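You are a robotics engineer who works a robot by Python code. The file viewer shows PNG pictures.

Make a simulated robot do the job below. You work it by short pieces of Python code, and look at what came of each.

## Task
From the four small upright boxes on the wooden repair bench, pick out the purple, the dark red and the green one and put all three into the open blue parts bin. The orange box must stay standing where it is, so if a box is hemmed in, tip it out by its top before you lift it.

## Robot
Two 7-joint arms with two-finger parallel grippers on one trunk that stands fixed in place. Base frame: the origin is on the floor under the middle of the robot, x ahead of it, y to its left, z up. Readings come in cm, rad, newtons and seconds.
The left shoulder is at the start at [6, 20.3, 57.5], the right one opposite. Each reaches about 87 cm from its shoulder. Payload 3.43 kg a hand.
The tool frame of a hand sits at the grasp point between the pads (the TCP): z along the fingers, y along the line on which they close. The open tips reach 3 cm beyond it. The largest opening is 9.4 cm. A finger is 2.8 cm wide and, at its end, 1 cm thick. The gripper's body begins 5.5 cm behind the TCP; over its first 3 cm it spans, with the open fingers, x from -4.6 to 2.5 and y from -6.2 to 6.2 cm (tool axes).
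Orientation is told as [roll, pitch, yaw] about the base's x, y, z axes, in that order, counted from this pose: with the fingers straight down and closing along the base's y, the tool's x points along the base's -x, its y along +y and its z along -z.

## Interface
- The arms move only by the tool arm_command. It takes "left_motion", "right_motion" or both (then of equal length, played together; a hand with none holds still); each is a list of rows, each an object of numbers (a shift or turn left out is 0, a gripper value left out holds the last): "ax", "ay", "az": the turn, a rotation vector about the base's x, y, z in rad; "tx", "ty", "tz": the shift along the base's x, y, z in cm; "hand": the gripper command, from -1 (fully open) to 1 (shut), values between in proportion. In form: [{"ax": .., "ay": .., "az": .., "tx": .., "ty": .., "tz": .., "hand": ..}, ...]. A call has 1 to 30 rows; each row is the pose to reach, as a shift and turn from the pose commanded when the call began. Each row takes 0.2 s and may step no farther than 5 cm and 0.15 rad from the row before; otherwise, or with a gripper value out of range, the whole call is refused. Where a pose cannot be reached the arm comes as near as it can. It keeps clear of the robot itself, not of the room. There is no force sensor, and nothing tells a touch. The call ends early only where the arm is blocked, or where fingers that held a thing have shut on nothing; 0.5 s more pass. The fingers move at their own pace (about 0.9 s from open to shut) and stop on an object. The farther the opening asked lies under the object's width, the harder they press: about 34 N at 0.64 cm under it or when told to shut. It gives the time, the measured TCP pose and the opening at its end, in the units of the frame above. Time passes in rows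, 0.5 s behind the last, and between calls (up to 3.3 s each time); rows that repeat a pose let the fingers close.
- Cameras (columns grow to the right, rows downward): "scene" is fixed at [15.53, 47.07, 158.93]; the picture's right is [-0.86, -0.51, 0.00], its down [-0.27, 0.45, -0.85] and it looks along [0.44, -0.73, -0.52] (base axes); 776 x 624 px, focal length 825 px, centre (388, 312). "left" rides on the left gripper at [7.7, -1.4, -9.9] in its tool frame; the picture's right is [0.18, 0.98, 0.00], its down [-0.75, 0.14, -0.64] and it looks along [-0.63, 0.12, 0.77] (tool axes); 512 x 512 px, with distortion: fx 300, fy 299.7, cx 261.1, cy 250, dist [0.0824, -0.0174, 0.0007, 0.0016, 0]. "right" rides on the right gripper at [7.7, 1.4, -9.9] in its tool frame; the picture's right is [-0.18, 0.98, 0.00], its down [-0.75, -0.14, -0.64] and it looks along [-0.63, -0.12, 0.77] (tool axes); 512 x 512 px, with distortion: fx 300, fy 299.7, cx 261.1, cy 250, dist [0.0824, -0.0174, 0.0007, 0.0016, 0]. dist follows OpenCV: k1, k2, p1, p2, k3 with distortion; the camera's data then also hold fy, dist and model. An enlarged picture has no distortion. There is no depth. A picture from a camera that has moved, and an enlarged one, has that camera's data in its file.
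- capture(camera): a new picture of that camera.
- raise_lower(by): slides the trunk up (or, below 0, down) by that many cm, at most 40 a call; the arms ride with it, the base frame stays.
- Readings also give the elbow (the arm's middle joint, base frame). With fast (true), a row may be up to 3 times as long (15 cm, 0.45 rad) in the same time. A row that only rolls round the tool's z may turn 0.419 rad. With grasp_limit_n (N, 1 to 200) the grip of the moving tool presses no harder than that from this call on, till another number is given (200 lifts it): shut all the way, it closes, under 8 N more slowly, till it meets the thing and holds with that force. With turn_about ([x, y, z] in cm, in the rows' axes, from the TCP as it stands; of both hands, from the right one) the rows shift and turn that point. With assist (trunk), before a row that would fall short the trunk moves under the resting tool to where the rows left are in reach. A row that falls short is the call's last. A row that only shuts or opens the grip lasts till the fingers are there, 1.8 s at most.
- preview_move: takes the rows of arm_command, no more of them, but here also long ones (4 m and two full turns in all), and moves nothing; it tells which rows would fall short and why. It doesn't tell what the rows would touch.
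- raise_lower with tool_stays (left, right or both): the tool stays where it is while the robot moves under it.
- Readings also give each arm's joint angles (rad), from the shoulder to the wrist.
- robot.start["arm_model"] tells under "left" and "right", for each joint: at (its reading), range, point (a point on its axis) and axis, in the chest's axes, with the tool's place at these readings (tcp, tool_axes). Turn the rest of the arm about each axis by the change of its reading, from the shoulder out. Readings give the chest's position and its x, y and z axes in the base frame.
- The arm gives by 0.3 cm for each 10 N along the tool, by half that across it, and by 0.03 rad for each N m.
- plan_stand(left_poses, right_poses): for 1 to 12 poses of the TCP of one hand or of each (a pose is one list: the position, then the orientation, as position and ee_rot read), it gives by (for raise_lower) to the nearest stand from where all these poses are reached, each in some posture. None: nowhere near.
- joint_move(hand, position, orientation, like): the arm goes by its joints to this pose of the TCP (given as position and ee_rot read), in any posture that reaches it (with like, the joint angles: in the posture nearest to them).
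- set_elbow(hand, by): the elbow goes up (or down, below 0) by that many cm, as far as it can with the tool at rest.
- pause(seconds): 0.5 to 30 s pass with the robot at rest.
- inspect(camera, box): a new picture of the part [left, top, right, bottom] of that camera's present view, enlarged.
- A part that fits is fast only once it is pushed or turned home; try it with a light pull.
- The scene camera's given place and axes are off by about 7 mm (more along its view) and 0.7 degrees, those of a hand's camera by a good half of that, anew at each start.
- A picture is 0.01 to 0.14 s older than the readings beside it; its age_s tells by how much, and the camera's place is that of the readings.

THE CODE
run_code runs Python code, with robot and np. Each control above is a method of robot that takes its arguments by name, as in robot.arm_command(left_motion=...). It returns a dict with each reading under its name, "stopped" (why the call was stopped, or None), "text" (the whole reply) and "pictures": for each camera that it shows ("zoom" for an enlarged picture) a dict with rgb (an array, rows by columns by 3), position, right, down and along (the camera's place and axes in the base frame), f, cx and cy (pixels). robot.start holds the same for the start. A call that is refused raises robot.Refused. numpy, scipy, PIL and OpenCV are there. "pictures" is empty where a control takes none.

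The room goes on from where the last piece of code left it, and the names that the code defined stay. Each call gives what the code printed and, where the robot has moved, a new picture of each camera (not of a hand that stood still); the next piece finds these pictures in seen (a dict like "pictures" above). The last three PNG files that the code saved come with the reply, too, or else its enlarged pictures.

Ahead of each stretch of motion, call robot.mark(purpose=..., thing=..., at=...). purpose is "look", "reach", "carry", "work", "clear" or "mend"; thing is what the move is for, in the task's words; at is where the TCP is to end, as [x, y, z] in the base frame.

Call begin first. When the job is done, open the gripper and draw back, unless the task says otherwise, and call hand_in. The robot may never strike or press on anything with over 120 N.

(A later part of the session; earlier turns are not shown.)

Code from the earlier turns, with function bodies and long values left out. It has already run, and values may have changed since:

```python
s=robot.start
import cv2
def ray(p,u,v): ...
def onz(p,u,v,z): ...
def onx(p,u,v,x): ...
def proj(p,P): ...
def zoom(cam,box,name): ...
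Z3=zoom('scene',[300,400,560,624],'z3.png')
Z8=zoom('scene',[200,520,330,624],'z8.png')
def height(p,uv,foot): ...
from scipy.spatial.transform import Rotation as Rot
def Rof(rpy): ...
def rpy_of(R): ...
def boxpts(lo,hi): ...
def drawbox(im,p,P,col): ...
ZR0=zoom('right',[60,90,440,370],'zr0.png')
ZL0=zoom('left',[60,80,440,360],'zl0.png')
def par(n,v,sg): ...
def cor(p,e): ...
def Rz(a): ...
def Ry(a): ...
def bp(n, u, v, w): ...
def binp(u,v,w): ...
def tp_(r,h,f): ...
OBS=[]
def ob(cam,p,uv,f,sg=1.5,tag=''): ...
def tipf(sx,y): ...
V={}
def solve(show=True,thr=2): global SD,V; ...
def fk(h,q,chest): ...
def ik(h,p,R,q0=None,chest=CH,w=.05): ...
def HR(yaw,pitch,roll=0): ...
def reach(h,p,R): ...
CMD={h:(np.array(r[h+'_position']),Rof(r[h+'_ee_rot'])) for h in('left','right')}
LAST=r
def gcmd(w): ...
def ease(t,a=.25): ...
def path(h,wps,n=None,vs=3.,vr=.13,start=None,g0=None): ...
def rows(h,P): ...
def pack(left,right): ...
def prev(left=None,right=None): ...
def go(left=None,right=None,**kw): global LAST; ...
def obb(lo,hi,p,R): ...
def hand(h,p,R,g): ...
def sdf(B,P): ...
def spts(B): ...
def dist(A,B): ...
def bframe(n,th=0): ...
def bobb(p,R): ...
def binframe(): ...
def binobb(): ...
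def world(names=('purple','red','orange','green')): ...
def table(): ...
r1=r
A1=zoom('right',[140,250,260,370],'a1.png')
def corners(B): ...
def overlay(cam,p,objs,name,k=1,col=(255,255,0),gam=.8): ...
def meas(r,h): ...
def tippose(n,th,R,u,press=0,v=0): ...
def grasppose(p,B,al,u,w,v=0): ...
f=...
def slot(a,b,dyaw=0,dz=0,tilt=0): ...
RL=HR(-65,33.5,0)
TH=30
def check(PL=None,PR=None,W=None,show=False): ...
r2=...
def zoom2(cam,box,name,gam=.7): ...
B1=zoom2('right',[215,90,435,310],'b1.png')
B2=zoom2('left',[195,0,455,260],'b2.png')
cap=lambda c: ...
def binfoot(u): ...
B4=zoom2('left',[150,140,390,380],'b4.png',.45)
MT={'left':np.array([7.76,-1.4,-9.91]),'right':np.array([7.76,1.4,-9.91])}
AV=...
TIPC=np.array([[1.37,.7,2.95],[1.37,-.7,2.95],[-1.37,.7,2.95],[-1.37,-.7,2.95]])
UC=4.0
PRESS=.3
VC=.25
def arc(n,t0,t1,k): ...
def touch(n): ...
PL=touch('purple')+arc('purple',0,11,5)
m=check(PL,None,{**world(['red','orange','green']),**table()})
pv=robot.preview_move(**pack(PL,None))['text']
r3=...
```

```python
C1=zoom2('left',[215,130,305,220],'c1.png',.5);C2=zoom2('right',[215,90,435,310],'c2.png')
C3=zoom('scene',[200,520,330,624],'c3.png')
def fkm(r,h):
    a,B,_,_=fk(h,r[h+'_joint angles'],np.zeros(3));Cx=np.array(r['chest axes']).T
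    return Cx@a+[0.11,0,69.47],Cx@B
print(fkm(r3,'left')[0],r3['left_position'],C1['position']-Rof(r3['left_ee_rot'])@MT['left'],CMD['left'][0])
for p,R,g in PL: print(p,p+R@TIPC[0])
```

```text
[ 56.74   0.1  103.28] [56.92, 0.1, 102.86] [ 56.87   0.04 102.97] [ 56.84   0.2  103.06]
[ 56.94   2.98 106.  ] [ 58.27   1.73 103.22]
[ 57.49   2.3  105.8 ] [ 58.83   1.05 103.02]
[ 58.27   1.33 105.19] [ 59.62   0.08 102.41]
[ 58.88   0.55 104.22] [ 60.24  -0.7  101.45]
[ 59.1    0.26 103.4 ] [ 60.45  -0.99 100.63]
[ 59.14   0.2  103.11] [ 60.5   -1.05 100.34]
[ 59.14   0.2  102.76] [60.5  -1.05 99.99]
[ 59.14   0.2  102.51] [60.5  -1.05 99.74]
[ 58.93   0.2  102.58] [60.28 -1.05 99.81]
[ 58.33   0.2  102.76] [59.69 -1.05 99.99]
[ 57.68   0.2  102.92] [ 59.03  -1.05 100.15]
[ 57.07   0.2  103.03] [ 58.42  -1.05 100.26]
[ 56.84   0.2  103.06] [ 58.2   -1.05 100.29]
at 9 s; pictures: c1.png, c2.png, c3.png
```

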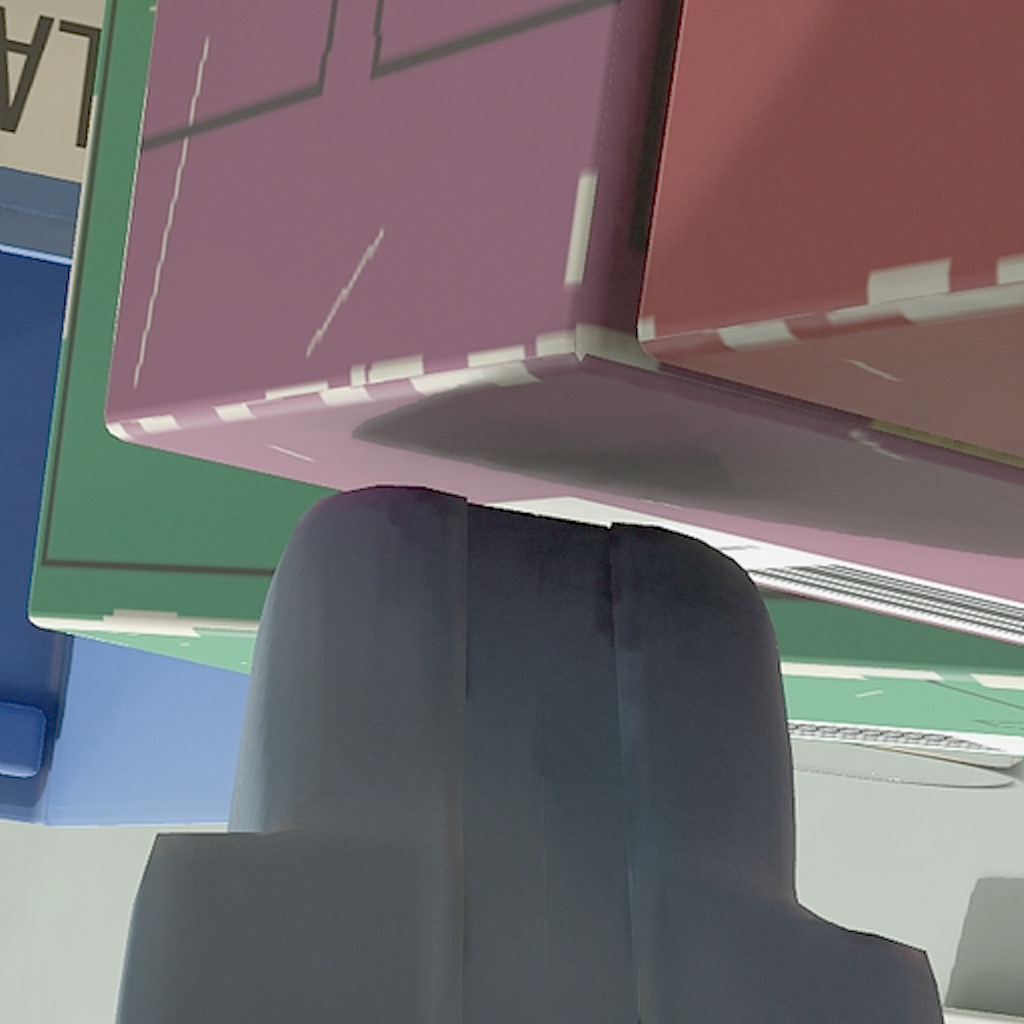

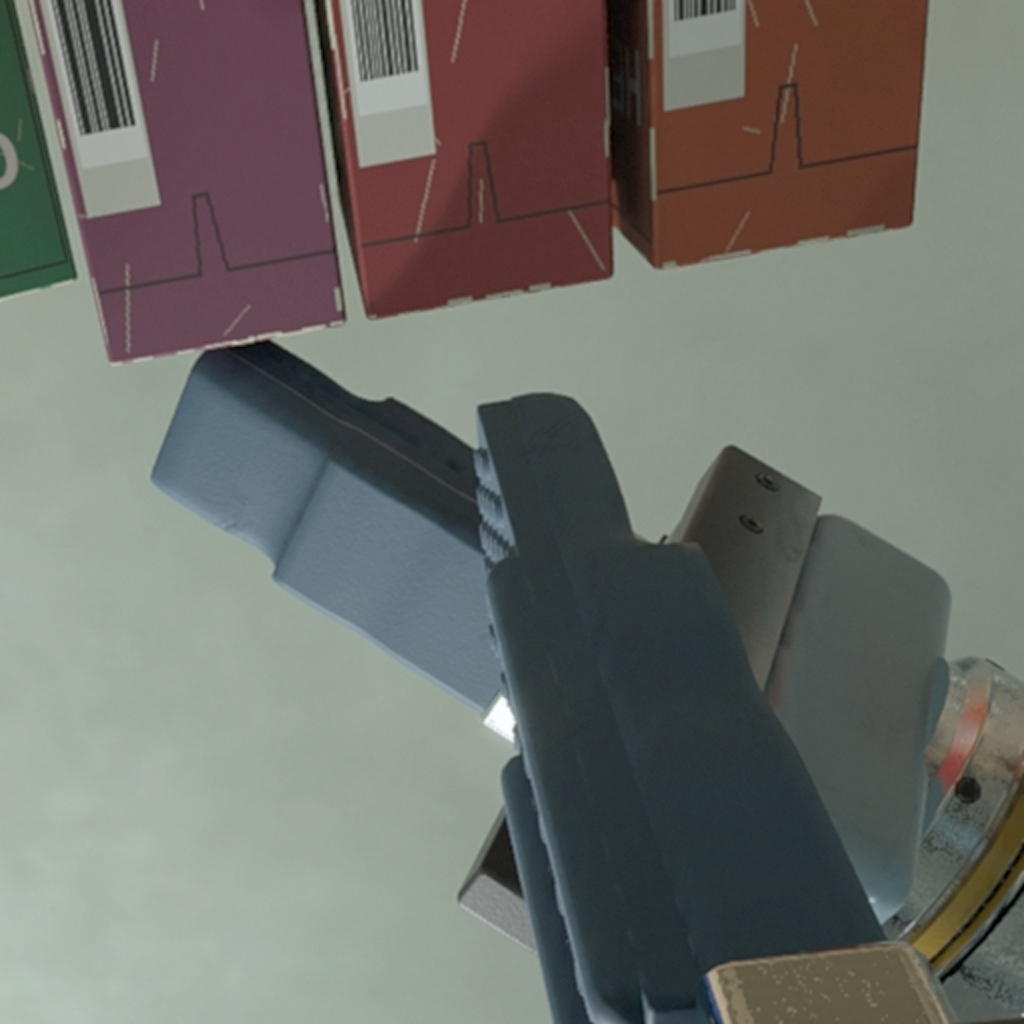

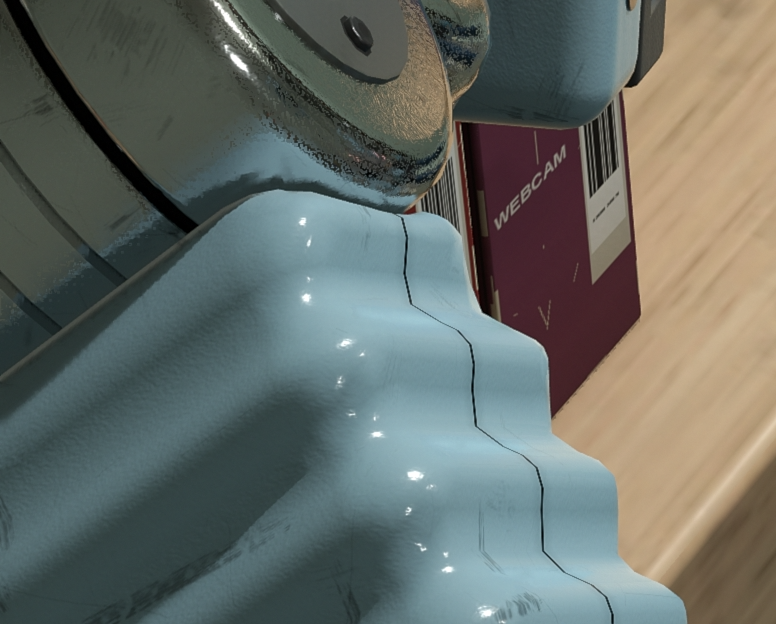

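```python
def best(r,h,pic=None):
    a=fkm(r,h)[0]+([.16,.02,-.28] if h=='left' else [.1,.01,-.18]);L=[a,np.array(r[h+'_position'])];R_=Rof(r[h+'_ee_rot'])
    if pic is not None: L.append(pic['position']-R_@MT[h])
    return np.mean(L,0),R_
def fixpic(p,h,r=None):
    a,R_=best(r or LAST,h,p);q=dict(p);q['position']=a+R_@MT[h];return q
top=V['h'][0]+V['dim'][2]
a=cv2.cvtColor(Z8['rgb'],cv2.COLOR_RGB2GRAY)[135:300,490:650].astype(np.float32);b=cv2.cvtColor(C3['rgb'],cv2.COLOR_RGB2GRAY)[135:300,490:650].astype(np.float32)
print(cv2.phaseCorrelate(a,b,cv2.createHanningWindow(a.shape[::-1],cv2.CV_32F)))
sh=onz(cor(Z3,V['scene']),260,177,V['h'][0]);ld=sh-binp(0,0,1)(V);print('light',ld/-ld[2])
pa,Ra=best(r3,'left',C1);Cq=cor(fixpic(C1,'left'),V['left'])
print('tip corners',[pa+Ra@c for c in TIPC])
print('shadow',[onz(Cq,*uv,top) for uv in[(353,434),(430,460),(520,478),(700,503),(1020,557)]])
```

```text
((0.09437932125993598, 0.016491256238325036), 0.9723968619770474)
light [ 0.28  0.49 -1.  ]
tip corners [array([ 58.26,  -1.18, 100.19]), array([ 56.99,  -1.77, 100.18]), array([ 58.89,  -2.54, 102.48]), array([ 57.62,  -3.13, 102.48])]
shadow [array([ 56.73,  -1.37, 100.04]), array([ 57.17,  -1.53, 100.04]), array([ 57.54,  -1.45, 100.04]), array([ 58.14,  -1.02, 100.04]), array([ 59.37,  -0.48, 100.04])]
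at 9 s; pictures: none, as the robot has not moved
```

```python
UC=3.7;PRESS=.6
PL=[(tippose('purple',0,RL,u,pz,VC),RL,1.) for u,pz in[(2.2,-.4),(3.1,-.45),(UC,-.25),(UC,.2),(UC,.5),(UC,PRESS)]]
robot.mark(purpose='mend',thing='purple box: press its top for tipping',at=PL[-1][0].round(1).tolist())
r4=go(PL)
C1=zoom2('left',[215,130,305,220],'c1.png',.5)
pa,Ra=best(r4,'left',C1);print(pa-CMD['left'][0],fkm(r4,'left')[0]-CMD['left'][0],C1['position']-Ra@MT['left']-CMD['left'][0],[pa+Ra@c for c in TIPC[:2]])
```

```text
time_s: 10.7
left_position: [58.74, 0.19, 102.62]
left_ee_rot: [0.013, -1.003, -1.147]
left_width: 0.0
left_joint angles: [-0.223, 0.518, 0.382, 0.808, 0.124, 1.218, -0.723]
left_elbow: [25.28, 24.74, 98.03]
right_position: [43.92, -1.39, 100.0]
right_ee_rot: [-0.002, -1.431, 0.012]
right_width: 5.89
right_joint angles: [-1.145, -0.005, -0.119, 1.99, -1.653, 1.056, 1.618]
right_elbow: [7.81, -29.09, 102.8]
left joints allow a turn about the tool's z of: [2.443, -3.84]
trunk travel left (down, up): [-25.0, 0.0]
chest position: [0.01, -0.1, 69.49]
chest axes: [[1.0, 0.0, -0.0012], [0.0, 1.0, -0.0001], [0.0012, 0.0001, 1.0]]
left meas-cmd [-0.1  -0.01  0.41] [-0.0124, -0.0135, -0.0016]
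right meas-cmd [-0.02 -0.03 -0.02] [-0.0003, 0.001, 0.003]
[-0.05 -0.09  0.43] [-0.19 -0.11  0.72] [-0.01 -0.17  0.45] [array([60.18, -1.18, 99.91]), array([58.91, -1.77, 99.9 ])]
at 11 s; pictures: scene, left, c1.png
```

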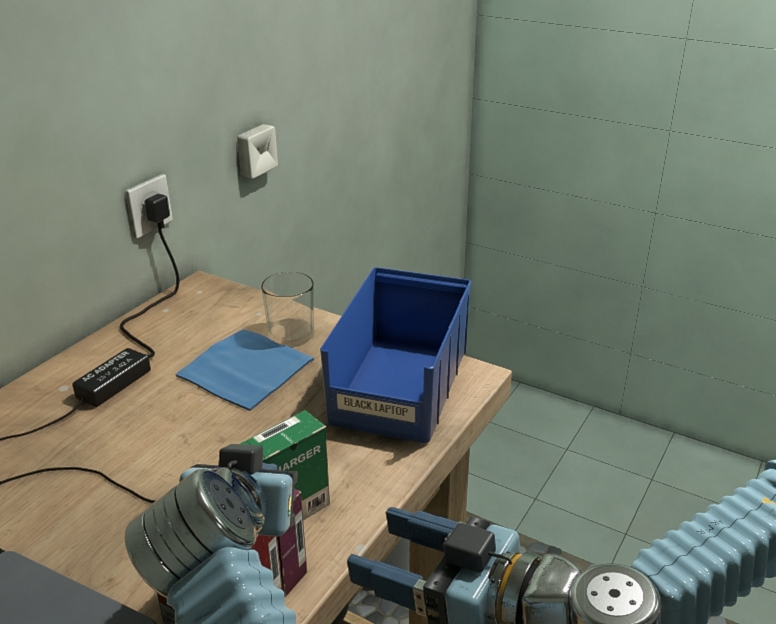

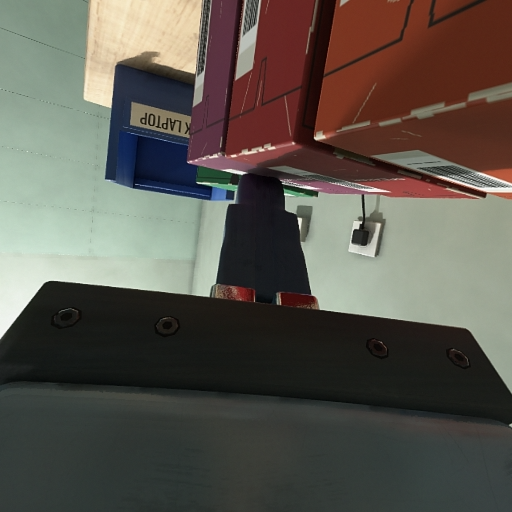

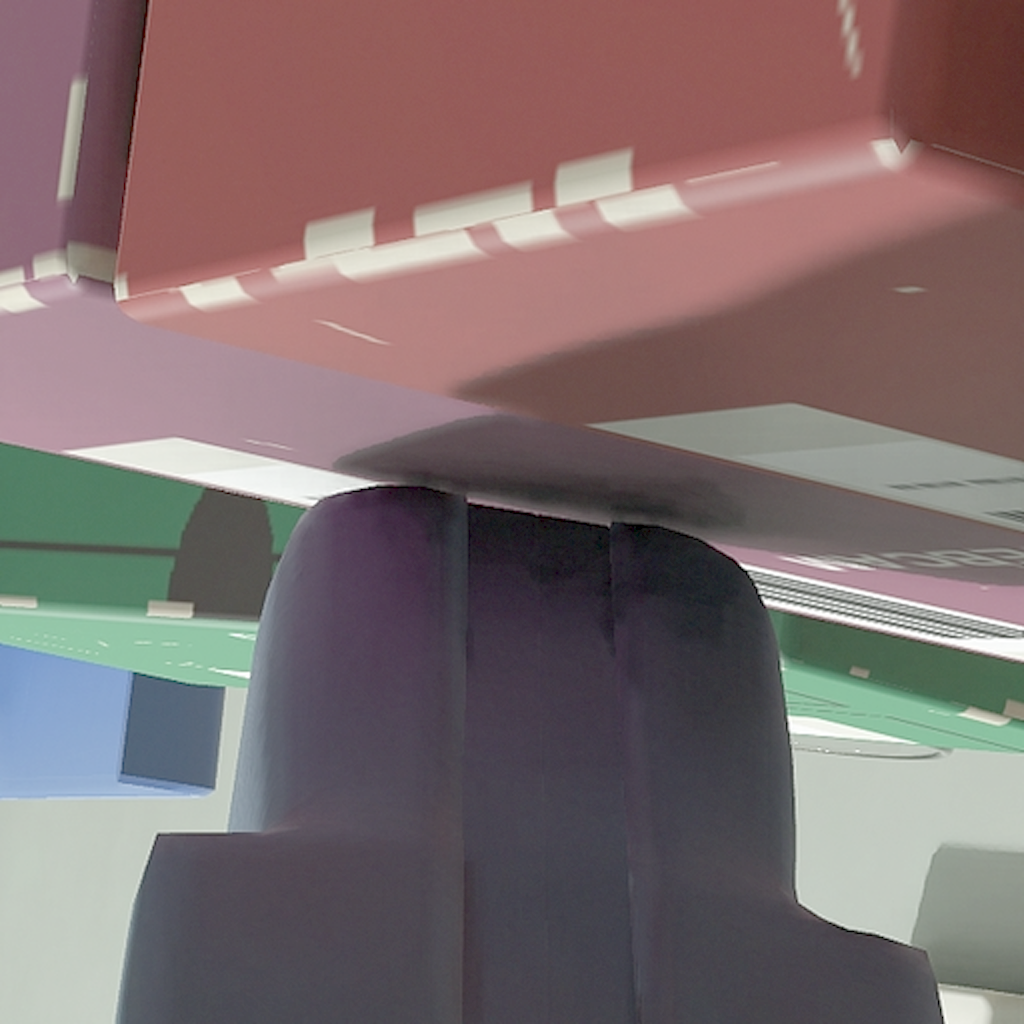

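```python
robot.mark(purpose='work',thing='purple box: tip it out by its top',at=tippose('purple',TH,RL,UC,PRESS,VC).round(1).tolist())
r5=go(arc('purple',0,12,6))
for h in('left','right'): overlay(h,fixpic(cap(h),h),{**{k:bobb(*bframe(k)) for k in['red','orange']},'p':bobb(*bframe('purple',12))},f'o_{h}.png',k=2)
```

```text
time_s: 12.3
left_position: [56.32, 0.03, 102.73]
left_ee_rot: [0.007, -0.996, -1.142]
left_width: 0.0
left_joint angles: [-0.209, 0.428, 0.389, 0.946, 0.14, 1.173, -0.71]
left_elbow: [22.52, 25.76, 99.05]
right_position: [43.95, -1.38, 100.01]
right_ee_rot: [-0.002, -1.431, 0.012]
right_width: 5.89
right_joint angles: [-1.147, -0.007, -0.119, 1.988, -1.653, 1.058, 1.616]
right_elbow: [7.56, -29.35, 102.68]
left joints allow a turn about the tool's z of: [2.443, -3.84]
trunk travel left (down, up): [-25.0, 0.0]
chest position: [0.04, -0.09, 69.46]
chest axes: [[1.0, 0.0, -0.0017], [0.0, 1.0, -0.0001], [0.0017, 0.0001, 1.0]]
left meas-cmd [-0.08 -0.17 -0.  ] [-0.0074, -0.0076, -0.0017]
right meas-cmd [ 0.01 -0.02 -0.01] [-0.0003, 0.001, 0.003]
at 12 s; pictures: scene, left, o_left.png, o_right.png
```

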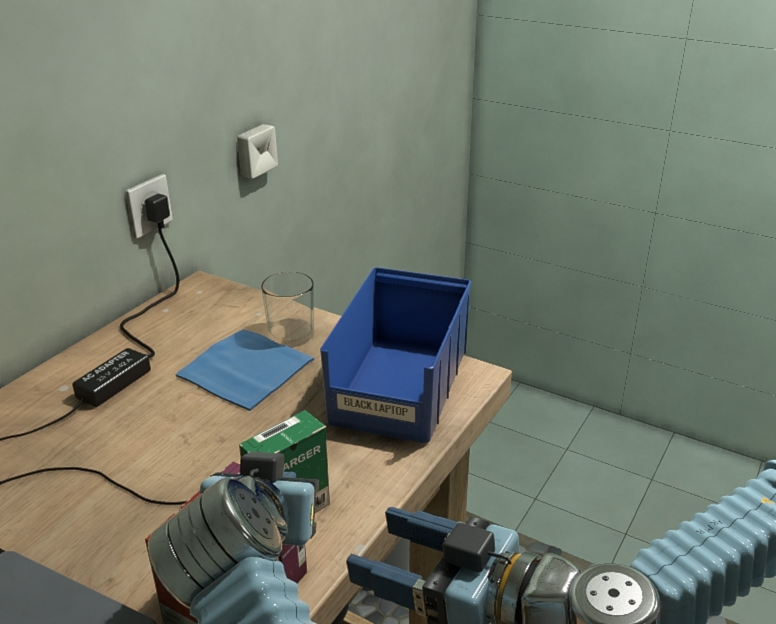

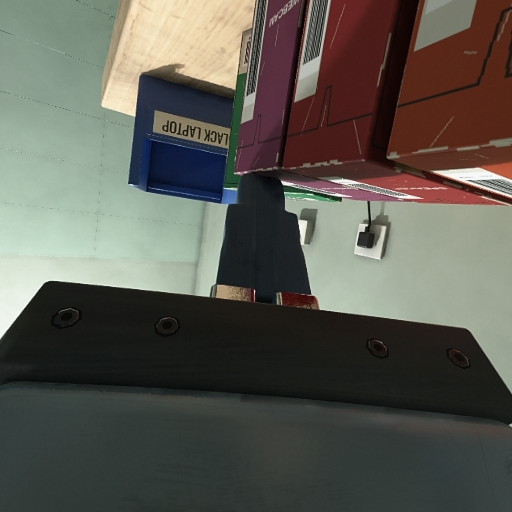

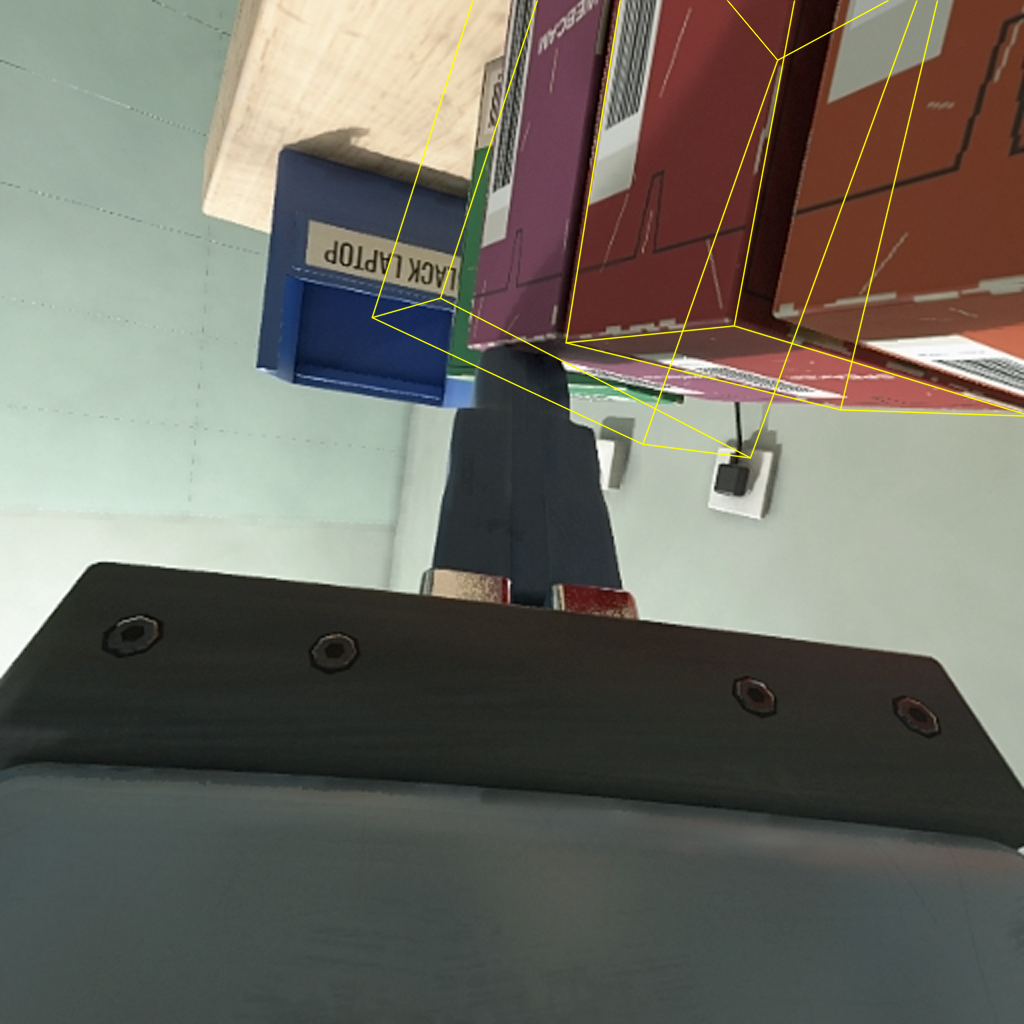

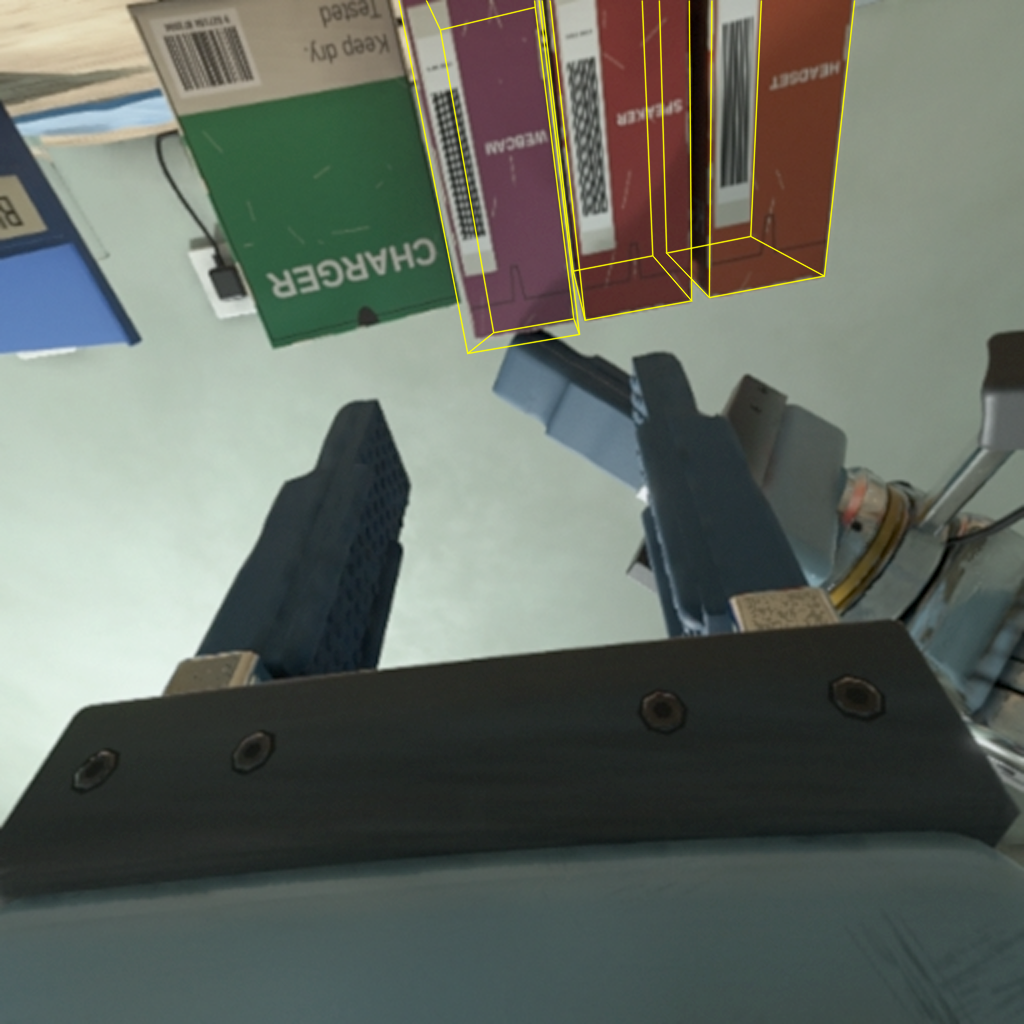

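```python
C1=zoom2('left',[215,130,305,220],'c1.png',.45);C2=zoom2('right',[300,160,386,246],'c2.png',.45);C4=zoom2('right',[140,190,226,276],'c4.png',.4)
C3=robot.inspect(camera='scene',box=[200,520,330,624])['pictures']['zoom']
a=cv2.cvtColor(Z8['rgb'],cv2.COLOR_RGB2GRAY)[200:340,560:670].astype(np.float32);b=cv2.cvtColor(C3['rgb'],cv2.COLOR_RGB2GRAY)[200:340,560:670].astype(np.float32)
print(cv2.phaseCorrelate(a,b,cv2.createHanningWindow(a.shape[::-1],cv2.CV_32F)))
for r_ in(r2,r3,r4,r5):
    a,B=fkm(r_,'left');print(a+B@TIPC[0],np.round(rpy_of(B),4).tolist(),r_['chest axes'][2],r_['chest position'])
```

```text
((0.06965299825312599, 0.551394493150184), 0.9169066574838426)
[ 57.94   1.93 103.51] [-0.0052, -0.985, -1.1317] [0.0019, 0.0001, 1.0] [0.05, -0.09, 69.47]
[ 58.12  -1.15 100.52] [0.0128, -0.9932, -1.145] [0.0019, 0.0001, 1.0] [0.05, -0.09, 69.47]
[ 60.04  -1.2  100.2 ] [0.014, -1.0041, -1.1481] [0.0012, 0.0001, 1.0] [0.01, -0.1, 69.49]
[ 57.57  -1.18 100.26] [0.0064, -0.9936, -1.1407] [0.0017, 0.0001, 1.0] [0.04, -0.09, 69.46]
at 12 s; pictures: c1.png, c2.png, c4.png
```

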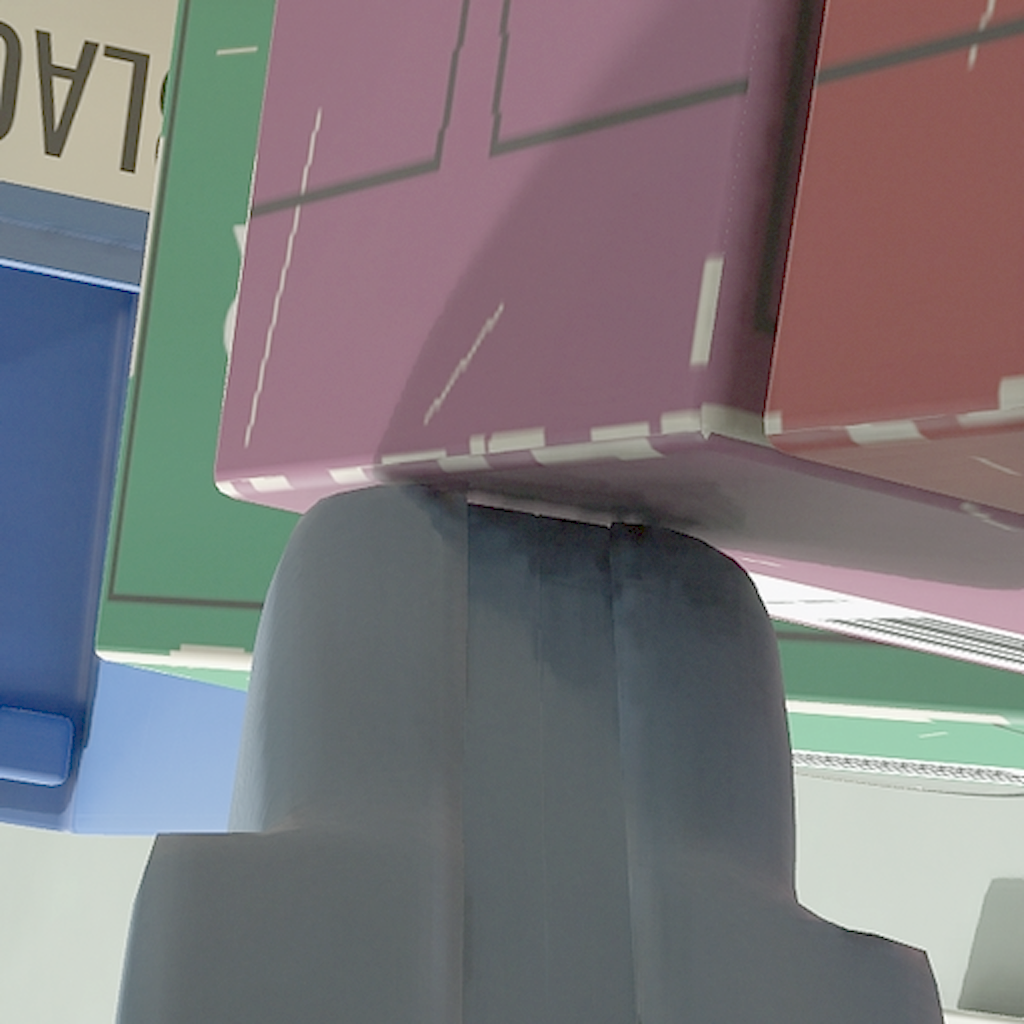

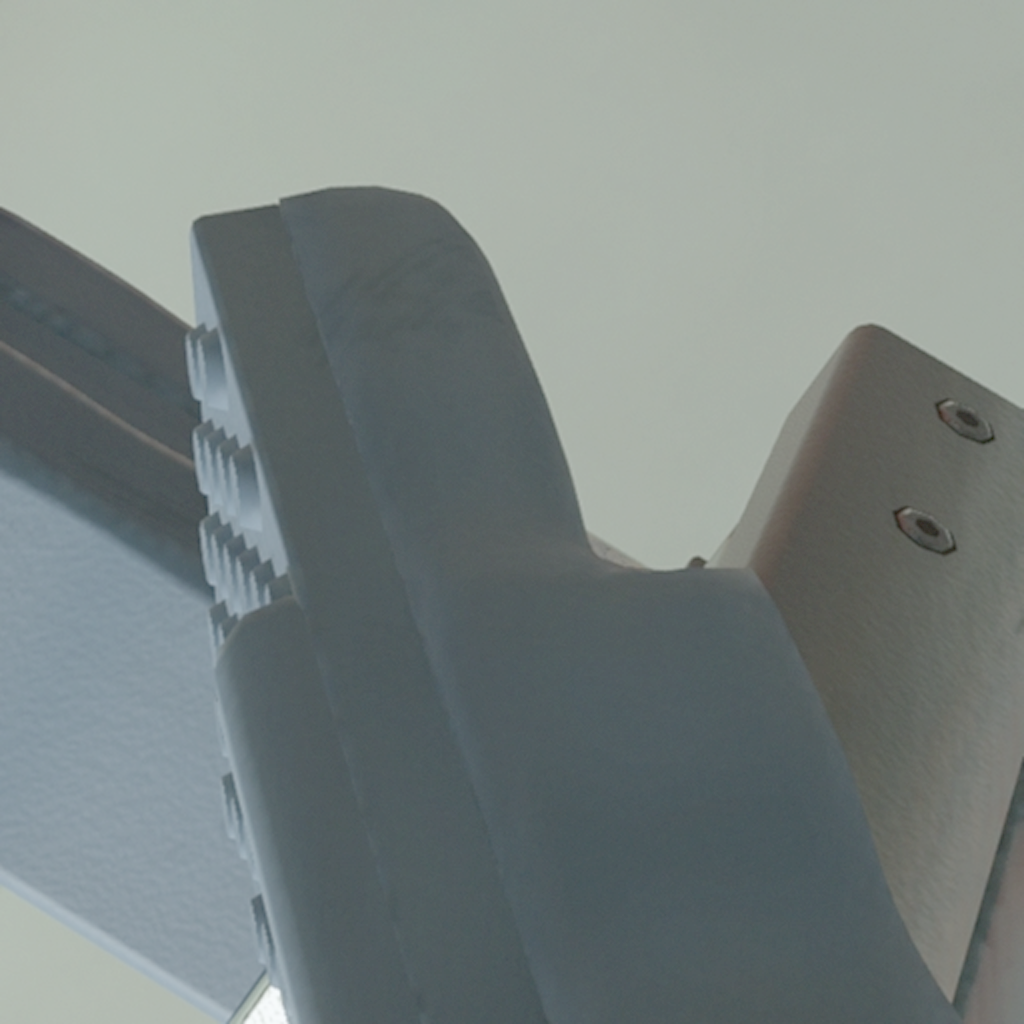

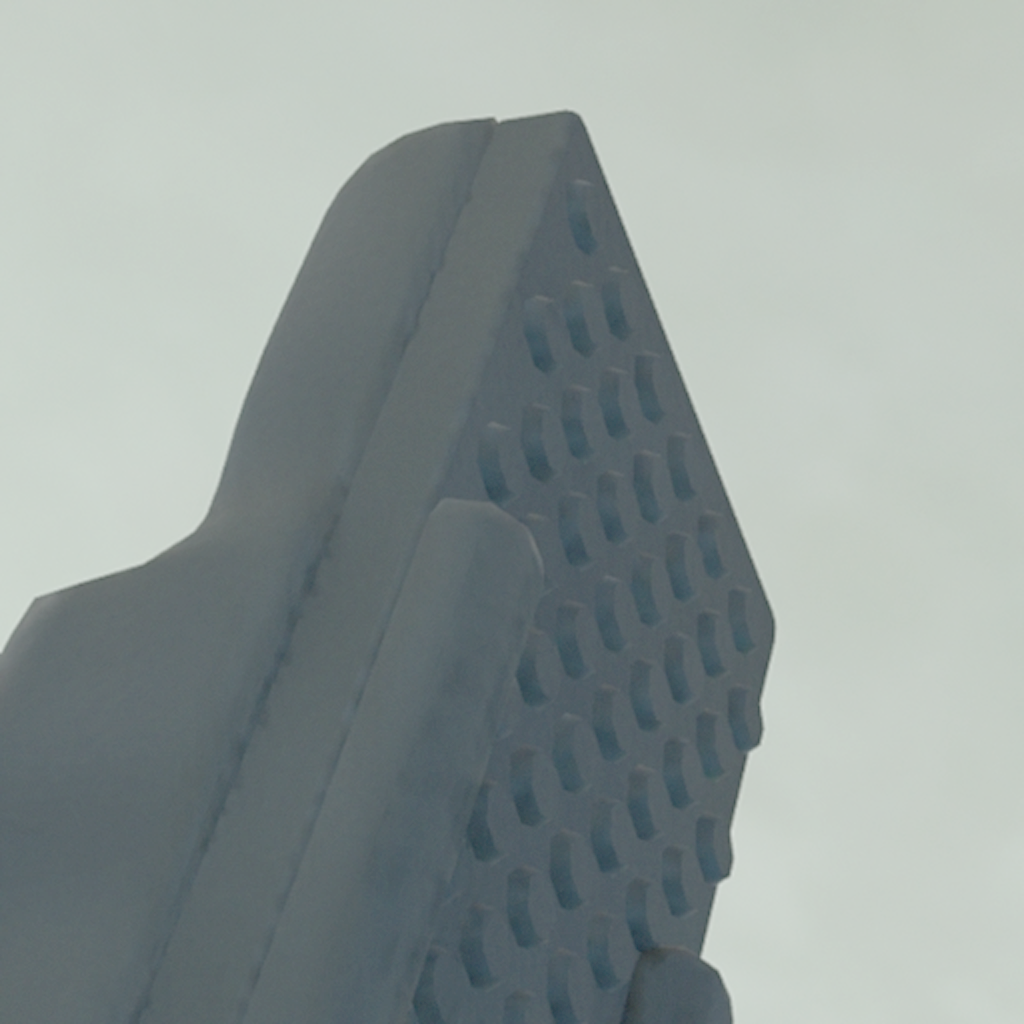

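```python
CH=np.array([0.3,0,69.25])
for r_ in(r2,r3,r4,r5): print(reach('left',*meas(r_,'left')[:2]),r_['left_joint angles'][3])
n='purple';oth=world(['red','orange','green'])
for th,al,gu,gw in[(28,38,1.4,11.5),(28,40,1.0,11.2)]:
  pg,Rg=grasppose(*bframe(n,th),al,gu,gw);HG=hand('right',pg,Rg,gcmd(5.6));HC=hand('right',pg,Rg,gcmd(3.8))
  print(th,al,gu,gw,pg,dist(HG,{**oth,**table()}),'place',dist(hand('right',*grasppose(*slot(8.6,16.3,-10),al,gu,gw),gcmd(5)),binobb()))
  for u in(3,2):
    for yaw,pit,roll in[(-65,33.5,0),(-75,36,0),(-80,34,0),(-85,31,0),(-70,40,0)]:
        R=HR(yaw,pit,roll);p1=tippose(n,th,R,u,.1,v=.2);H1=hand('left',p1,R,1)
        print('  ',u,(yaw,pit,roll),round(reach('left',p1,R),1),dist(f(H1),HG),dist(H1,HG),dist(H1,HC),dist(H1,oth))
```

```text
64.85877225560452 0.663
62.51836634447431 0.899
63.42701187275037 0.808
61.953122008541655 0.946
28 38 1.4 11.5 [52.34 -1.31 98.88] (0.98, 'tip+', 'red') place (0.8, 'car-', 'near')
   3 (-65, 33.5, 0) 59.4 (1.05, 'body', 'body') (1.05, 'body', 'body') (0.75, 'tip+', 'fin+') (3.0, 'fin+', 'red')
   3 (-75, 36, 0) 62.0 (2.04, 'body', 'body') (1.35, 'fin+', 'fin+') (0.84, 'tip+', 'fin+') (2.69, 'fin+', 'red')
   3 (-80, 34, 0) 62.5 (2.49, 'body', 'body') (1.16, 'fin-', 'fin+') (0.67, 'fin-', 'fin+') (2.52, 'fin+', 'red')
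   3 (-85, 31, 0) 62.9 (2.77, 'car-', 'fin+') (0.91, 'fin-', 'fin+') (0.5, 'fin-', 'fin+') (2.33, 'fin+', 'red')
   3 (-70, 40, 0) 62.3 (2.01, 'body', 'block') (1.46, 'fin+', 'tip+') (0.91, 'tip-', 'fin-') (2.87, 'fin+', 'red')
   2 (-65, 33.5, 0) 58.4 (0.45, 'body', 'body') (0.45, 'body', 'body') (0.23, 'tip+', 'fin+') (3.71, 'fin+', 'red')
   2 (-75, 36, 0) 61.1 (1.63, 'body', 'body') (0.82, 'fin-', 'car+') (0.33, 'tip+', 'fin+') (3.38, 'fin+', 'red')
   2 (-80, 34, 0) 61.6 (2.15, 'body', 'body') (0.64, 'fin-', 'fin+') (0.15, 'fin-', 'fin+') (3.21, 'fin+', 'red')
   2 (-85, 31, 0) 61.9 (2.22, 'car-', 'fin+') (0.4, 'fin-', 'fin+') (-0.06, 'fin-', 'fin+') (2.88, 'body', 'orange')
   2 (-70, 40, 0) 61.4 (1.42, 'body', 'body') (0.96, 'fin+', 'fin+') (0.44, 'tip+', 'fin+') (3.55, 'fin+', 'red')
28 40 1.0 11.2 [52.12 -1.31 98.43] (1.16, 'tip+', 'red') place (0.46, 'car-', 'near')
   3 (-65, 33.5, 0) 59.4 (1.26, 'body', 'body') (1.26, 'body', 'body') (1.17, 'tip-', 'fin-') (3.0, 'fin+', 'red')
   3 (-75, 36, 0) 62.0 (2.23, 'body', 'body') (1.71, 'fin-', 'fin+') (1.21, 'fin-', 'fin+') (2.69, 'fin+', 'red')
   3 (-80, 34, 0) 62.5 (2.65, 'body', 'body') (1.51, 'fin-', 'fin+') (1.05, 'fin-', 'fin+') (2.52, 'fin+', 'red')
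   3 (-85, 31, 0) 62.9 (3.12, 'body', 'body') (1.28, 'fin-', 'fin+') (0.92, 'tip-', 'fin+') (2.33, 'fin+', 'red')
   3 (-70, 40, 0) 62.3 (2.16, 'body', 'block') (1.88, 'tip+', 'tip+') (1.19, 'tip-', 'fin-') (2.87, 'fin+', 'red')
   2 (-65, 33.5, 0) 58.4 (0.63, 'body', 'body') (0.63, 'body', 'body') (0.63, 'body', 'body') (3.71, 'fin+', 'red')
   2 (-75, 36, 0) 61.1 (1.77, 'body', 'body') (1.15, 'fin-', 'car+') (0.68, 'fin-', 'fin+') (3.38, 'fin+', 'red')
   2 (-80, 34, 0) 61.6 (2.29, 'body', 'body') (0.96, 'fin-', 'fin+') (0.49, 'fin-', 'fin+') (3.21, 'fin+', 'red')
   2 (-85, 31, 0) 61.9 (2.55, 'car-', 'fin+') (0.72, 'fin-', 'fin+') (0.29, 'fin-', 'fin+') (2.88, 'body', 'orange')
   2 (-70, 40, 0) 61.4 (1.61, 'body', 'body') (1.35, 'fin+', 'fin+') (0.8, 'tip-', 'fin-') (3.55, 'fin+', 'red')
at 12 s; pictures: none, as the robot has not moved
```

```python
UC=3.1;PRESS=.7;VC=.3;TH=28
def RLt(t): return HR(-65-12*t/28,35+5*t/28,0)
def tipp(n,t,u=None,pz=None):
    R=RLt(t);return (tippose(n,t,R,UC if u is None else u,PRESS if pz is None else pz,VC),R,1.)
PL=[tipp('purple',0,u,pz) for u,pz in[(1.4,-.3),(2.3,-.45),(UC,-.25),(UC,.25),(UC,.55),(UC,PRESS)]]+[tipp('purple',8*float(e)) for e in ease(np.arange(1,12)/11,.2)]
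check(PL,None,{**oth,**table()})
robot.mark(purpose='mend',thing='purple box: tip it out by its top',at=PL[-1][0].round(1).tolist())
r6=go(PL)
def show(n,t,others):
    for h in('left','right'): overlay(h,fixpic(cap(h),h),{**{k:bobb(*bframe(k)) for k in others},'p':bobb(*bframe(n,t))},f'o_{h}.png',k=2)
show('purple',8,['red'])
```

```text
17 rows [(0.51, 'fin+', 'red'), (9.47, 'tip+', 'red'), (4.35, 'body', 'tip+'), 64.2, 42.2]
time_s: 15.8
left_position: [56.8, 0.18, 102.72]
left_ee_rot: [0.008, -0.95, -1.197]
left_width: 0.0
left_joint angles: [-0.236, 0.504, 0.389, 0.799, 0.11, 1.304, -0.728]
left_elbow: [24.81, 24.55, 98.1]
right_position: [43.93, -1.38, 100.02]
right_ee_rot: [-0.002, -1.431, 0.012]
right_width: 5.89
right_joint angles: [-1.145, -0.007, -0.119, 1.99, -1.653, 1.056, 1.616]
right_elbow: [7.56, -29.35, 102.68]
left joints allow a turn about the tool's z of: [2.443, -3.84]
trunk travel left (down, up): [-25.0, 0.0]
chest position: [0.02, -0.09, 69.47]
chest axes: [[1.0, 0.0, -0.0014], [0.0, 1.0, -0.0001], [0.0014, 0.0001, 1.0]]
left meas-cmd [ 0.03 -0.01  0.2 ] [-0.0122, -0.0099, 0.0038]
right meas-cmd [-0.01 -0.02  0.  ] [-0.0003, 0.001, 0.003]
at 16 s; pictures: scene, left, o_left.png, o_right.png
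```

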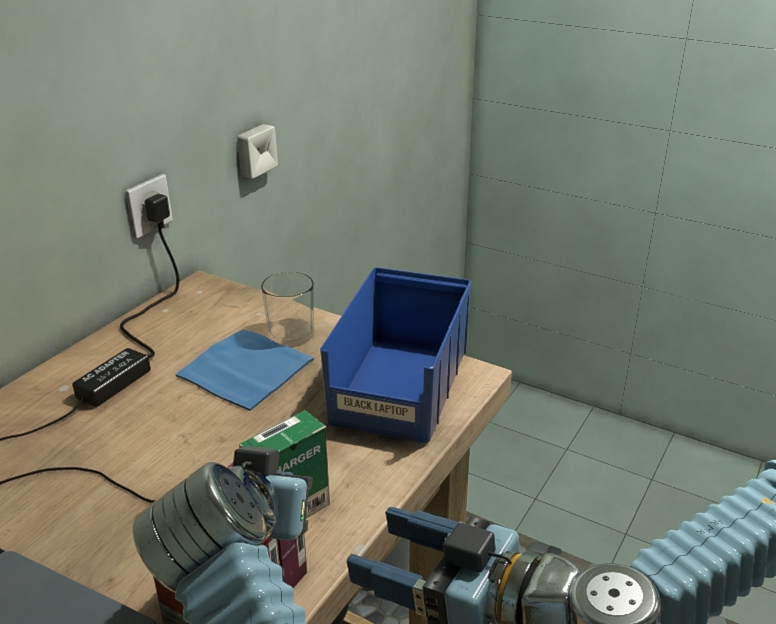

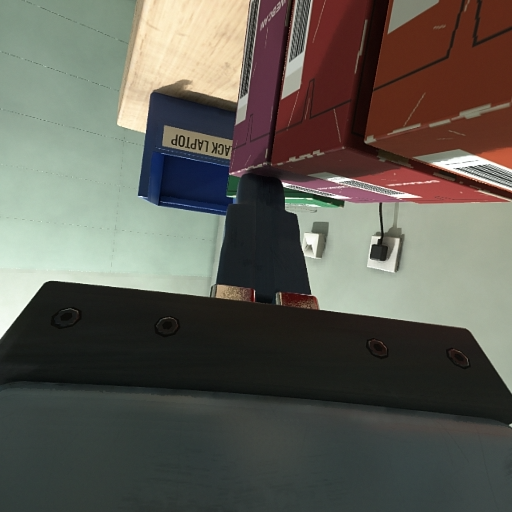

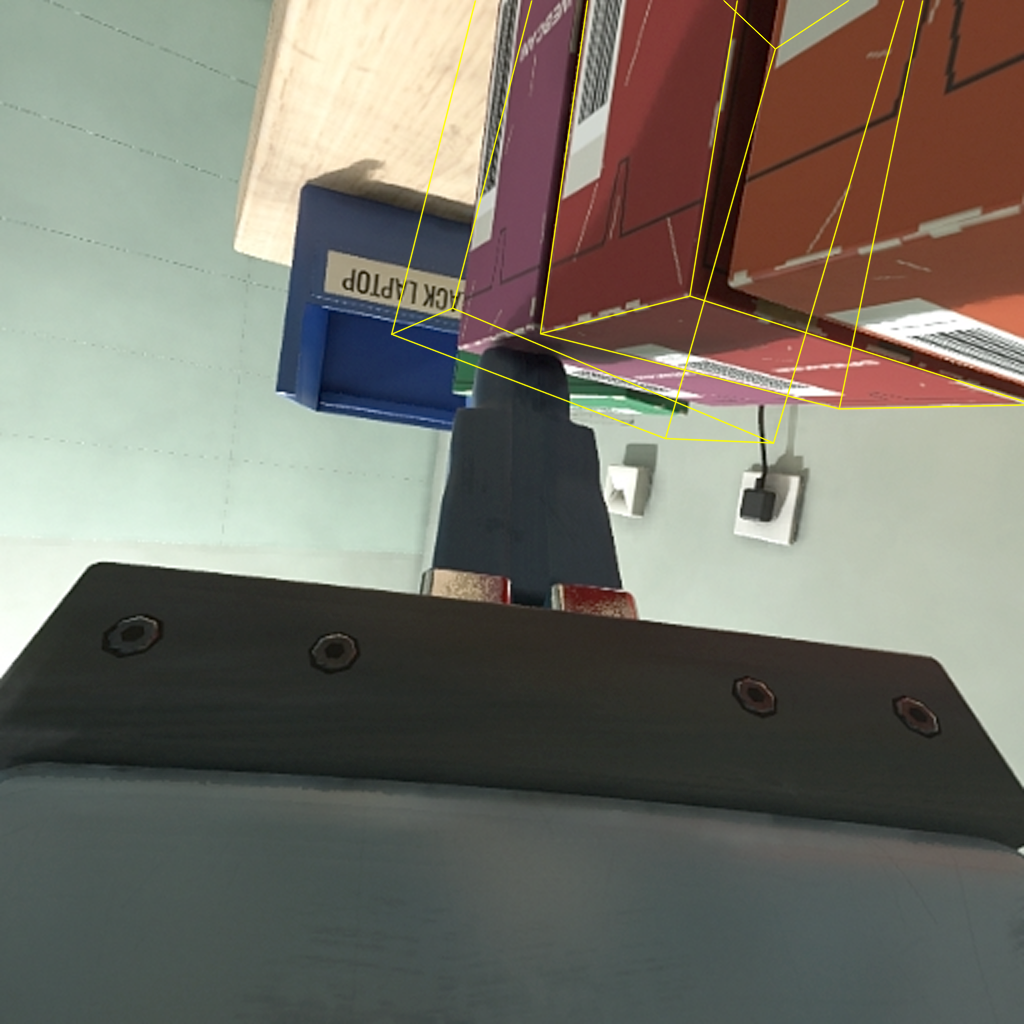

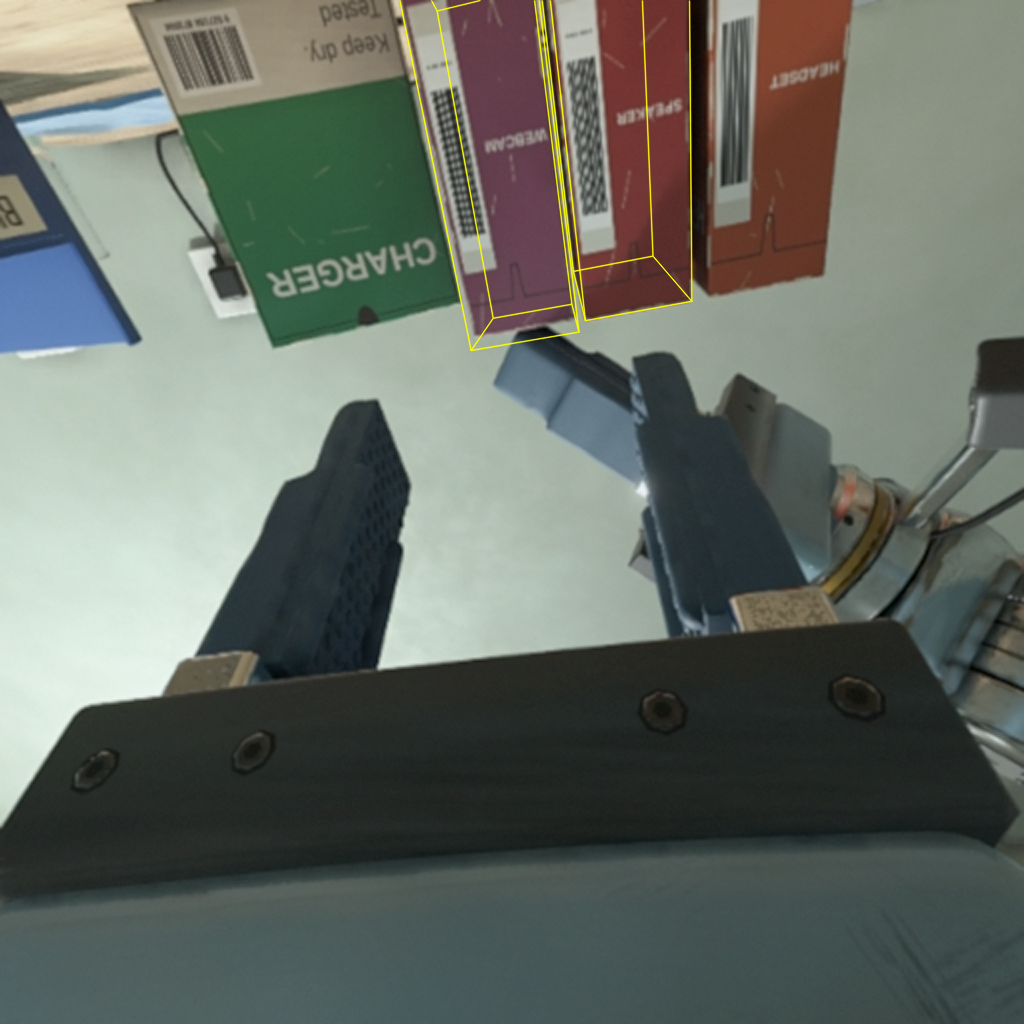

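```python
C1=zoom2('left',[210,110,350,250],'c1.png',.5);C2=zoom2('right',[215,90,335,210],'c2.png',.6)
C3=zoom('scene',[200,520,330,624],'c3.png')
a,B=fkm(r6,'left');print(a+B@TIPC[0],a+B@TIPC[1]);pa,Ra=best(r6,'left',C1);print(pa-CMD['left'][0],pa+Ra@TIPC[0])
Cq=cor(fixpic(C1,'left'),V['left'])
for t in(0,1,2):
    p,B=bframe('purple',t);d=V['dim'];print(t,[proj(Cq,p+B@(d*c)) for c in[(0,-.5,1),(0,.5,1),(1,-.5,1),(1,.5,1)]])
print(proj(Cq,bp('red',0,-.5,1)(V)),proj(Cq,bp('red',1,-.5,1)(V)))
```

```text
[ 57.89  -1.07 100.27] [ 56.59  -1.59 100.26]
[ 0.   -0.04  0.29] [58.04 -1.07 99.98]
0 [array([133.14, 484.82]), array([409.07, 416.99]), array([1069.23,  695.07]), array([1473.7 ,  690.76])]
1 [array([104.9, 478.2]), array([374.8 , 407.82]), array([1049.16,  708.67]), array([1451.59,  707.29])]
2 [array([ 76.36, 470.96]), array([340.06, 397.79]), array([1028.75,  721.92]), array([1429.07,  723.43])]
[441.52 410.15] [1513.    690.66]
at 16 s; pictures: c1.png, c2.png, c3.png
```

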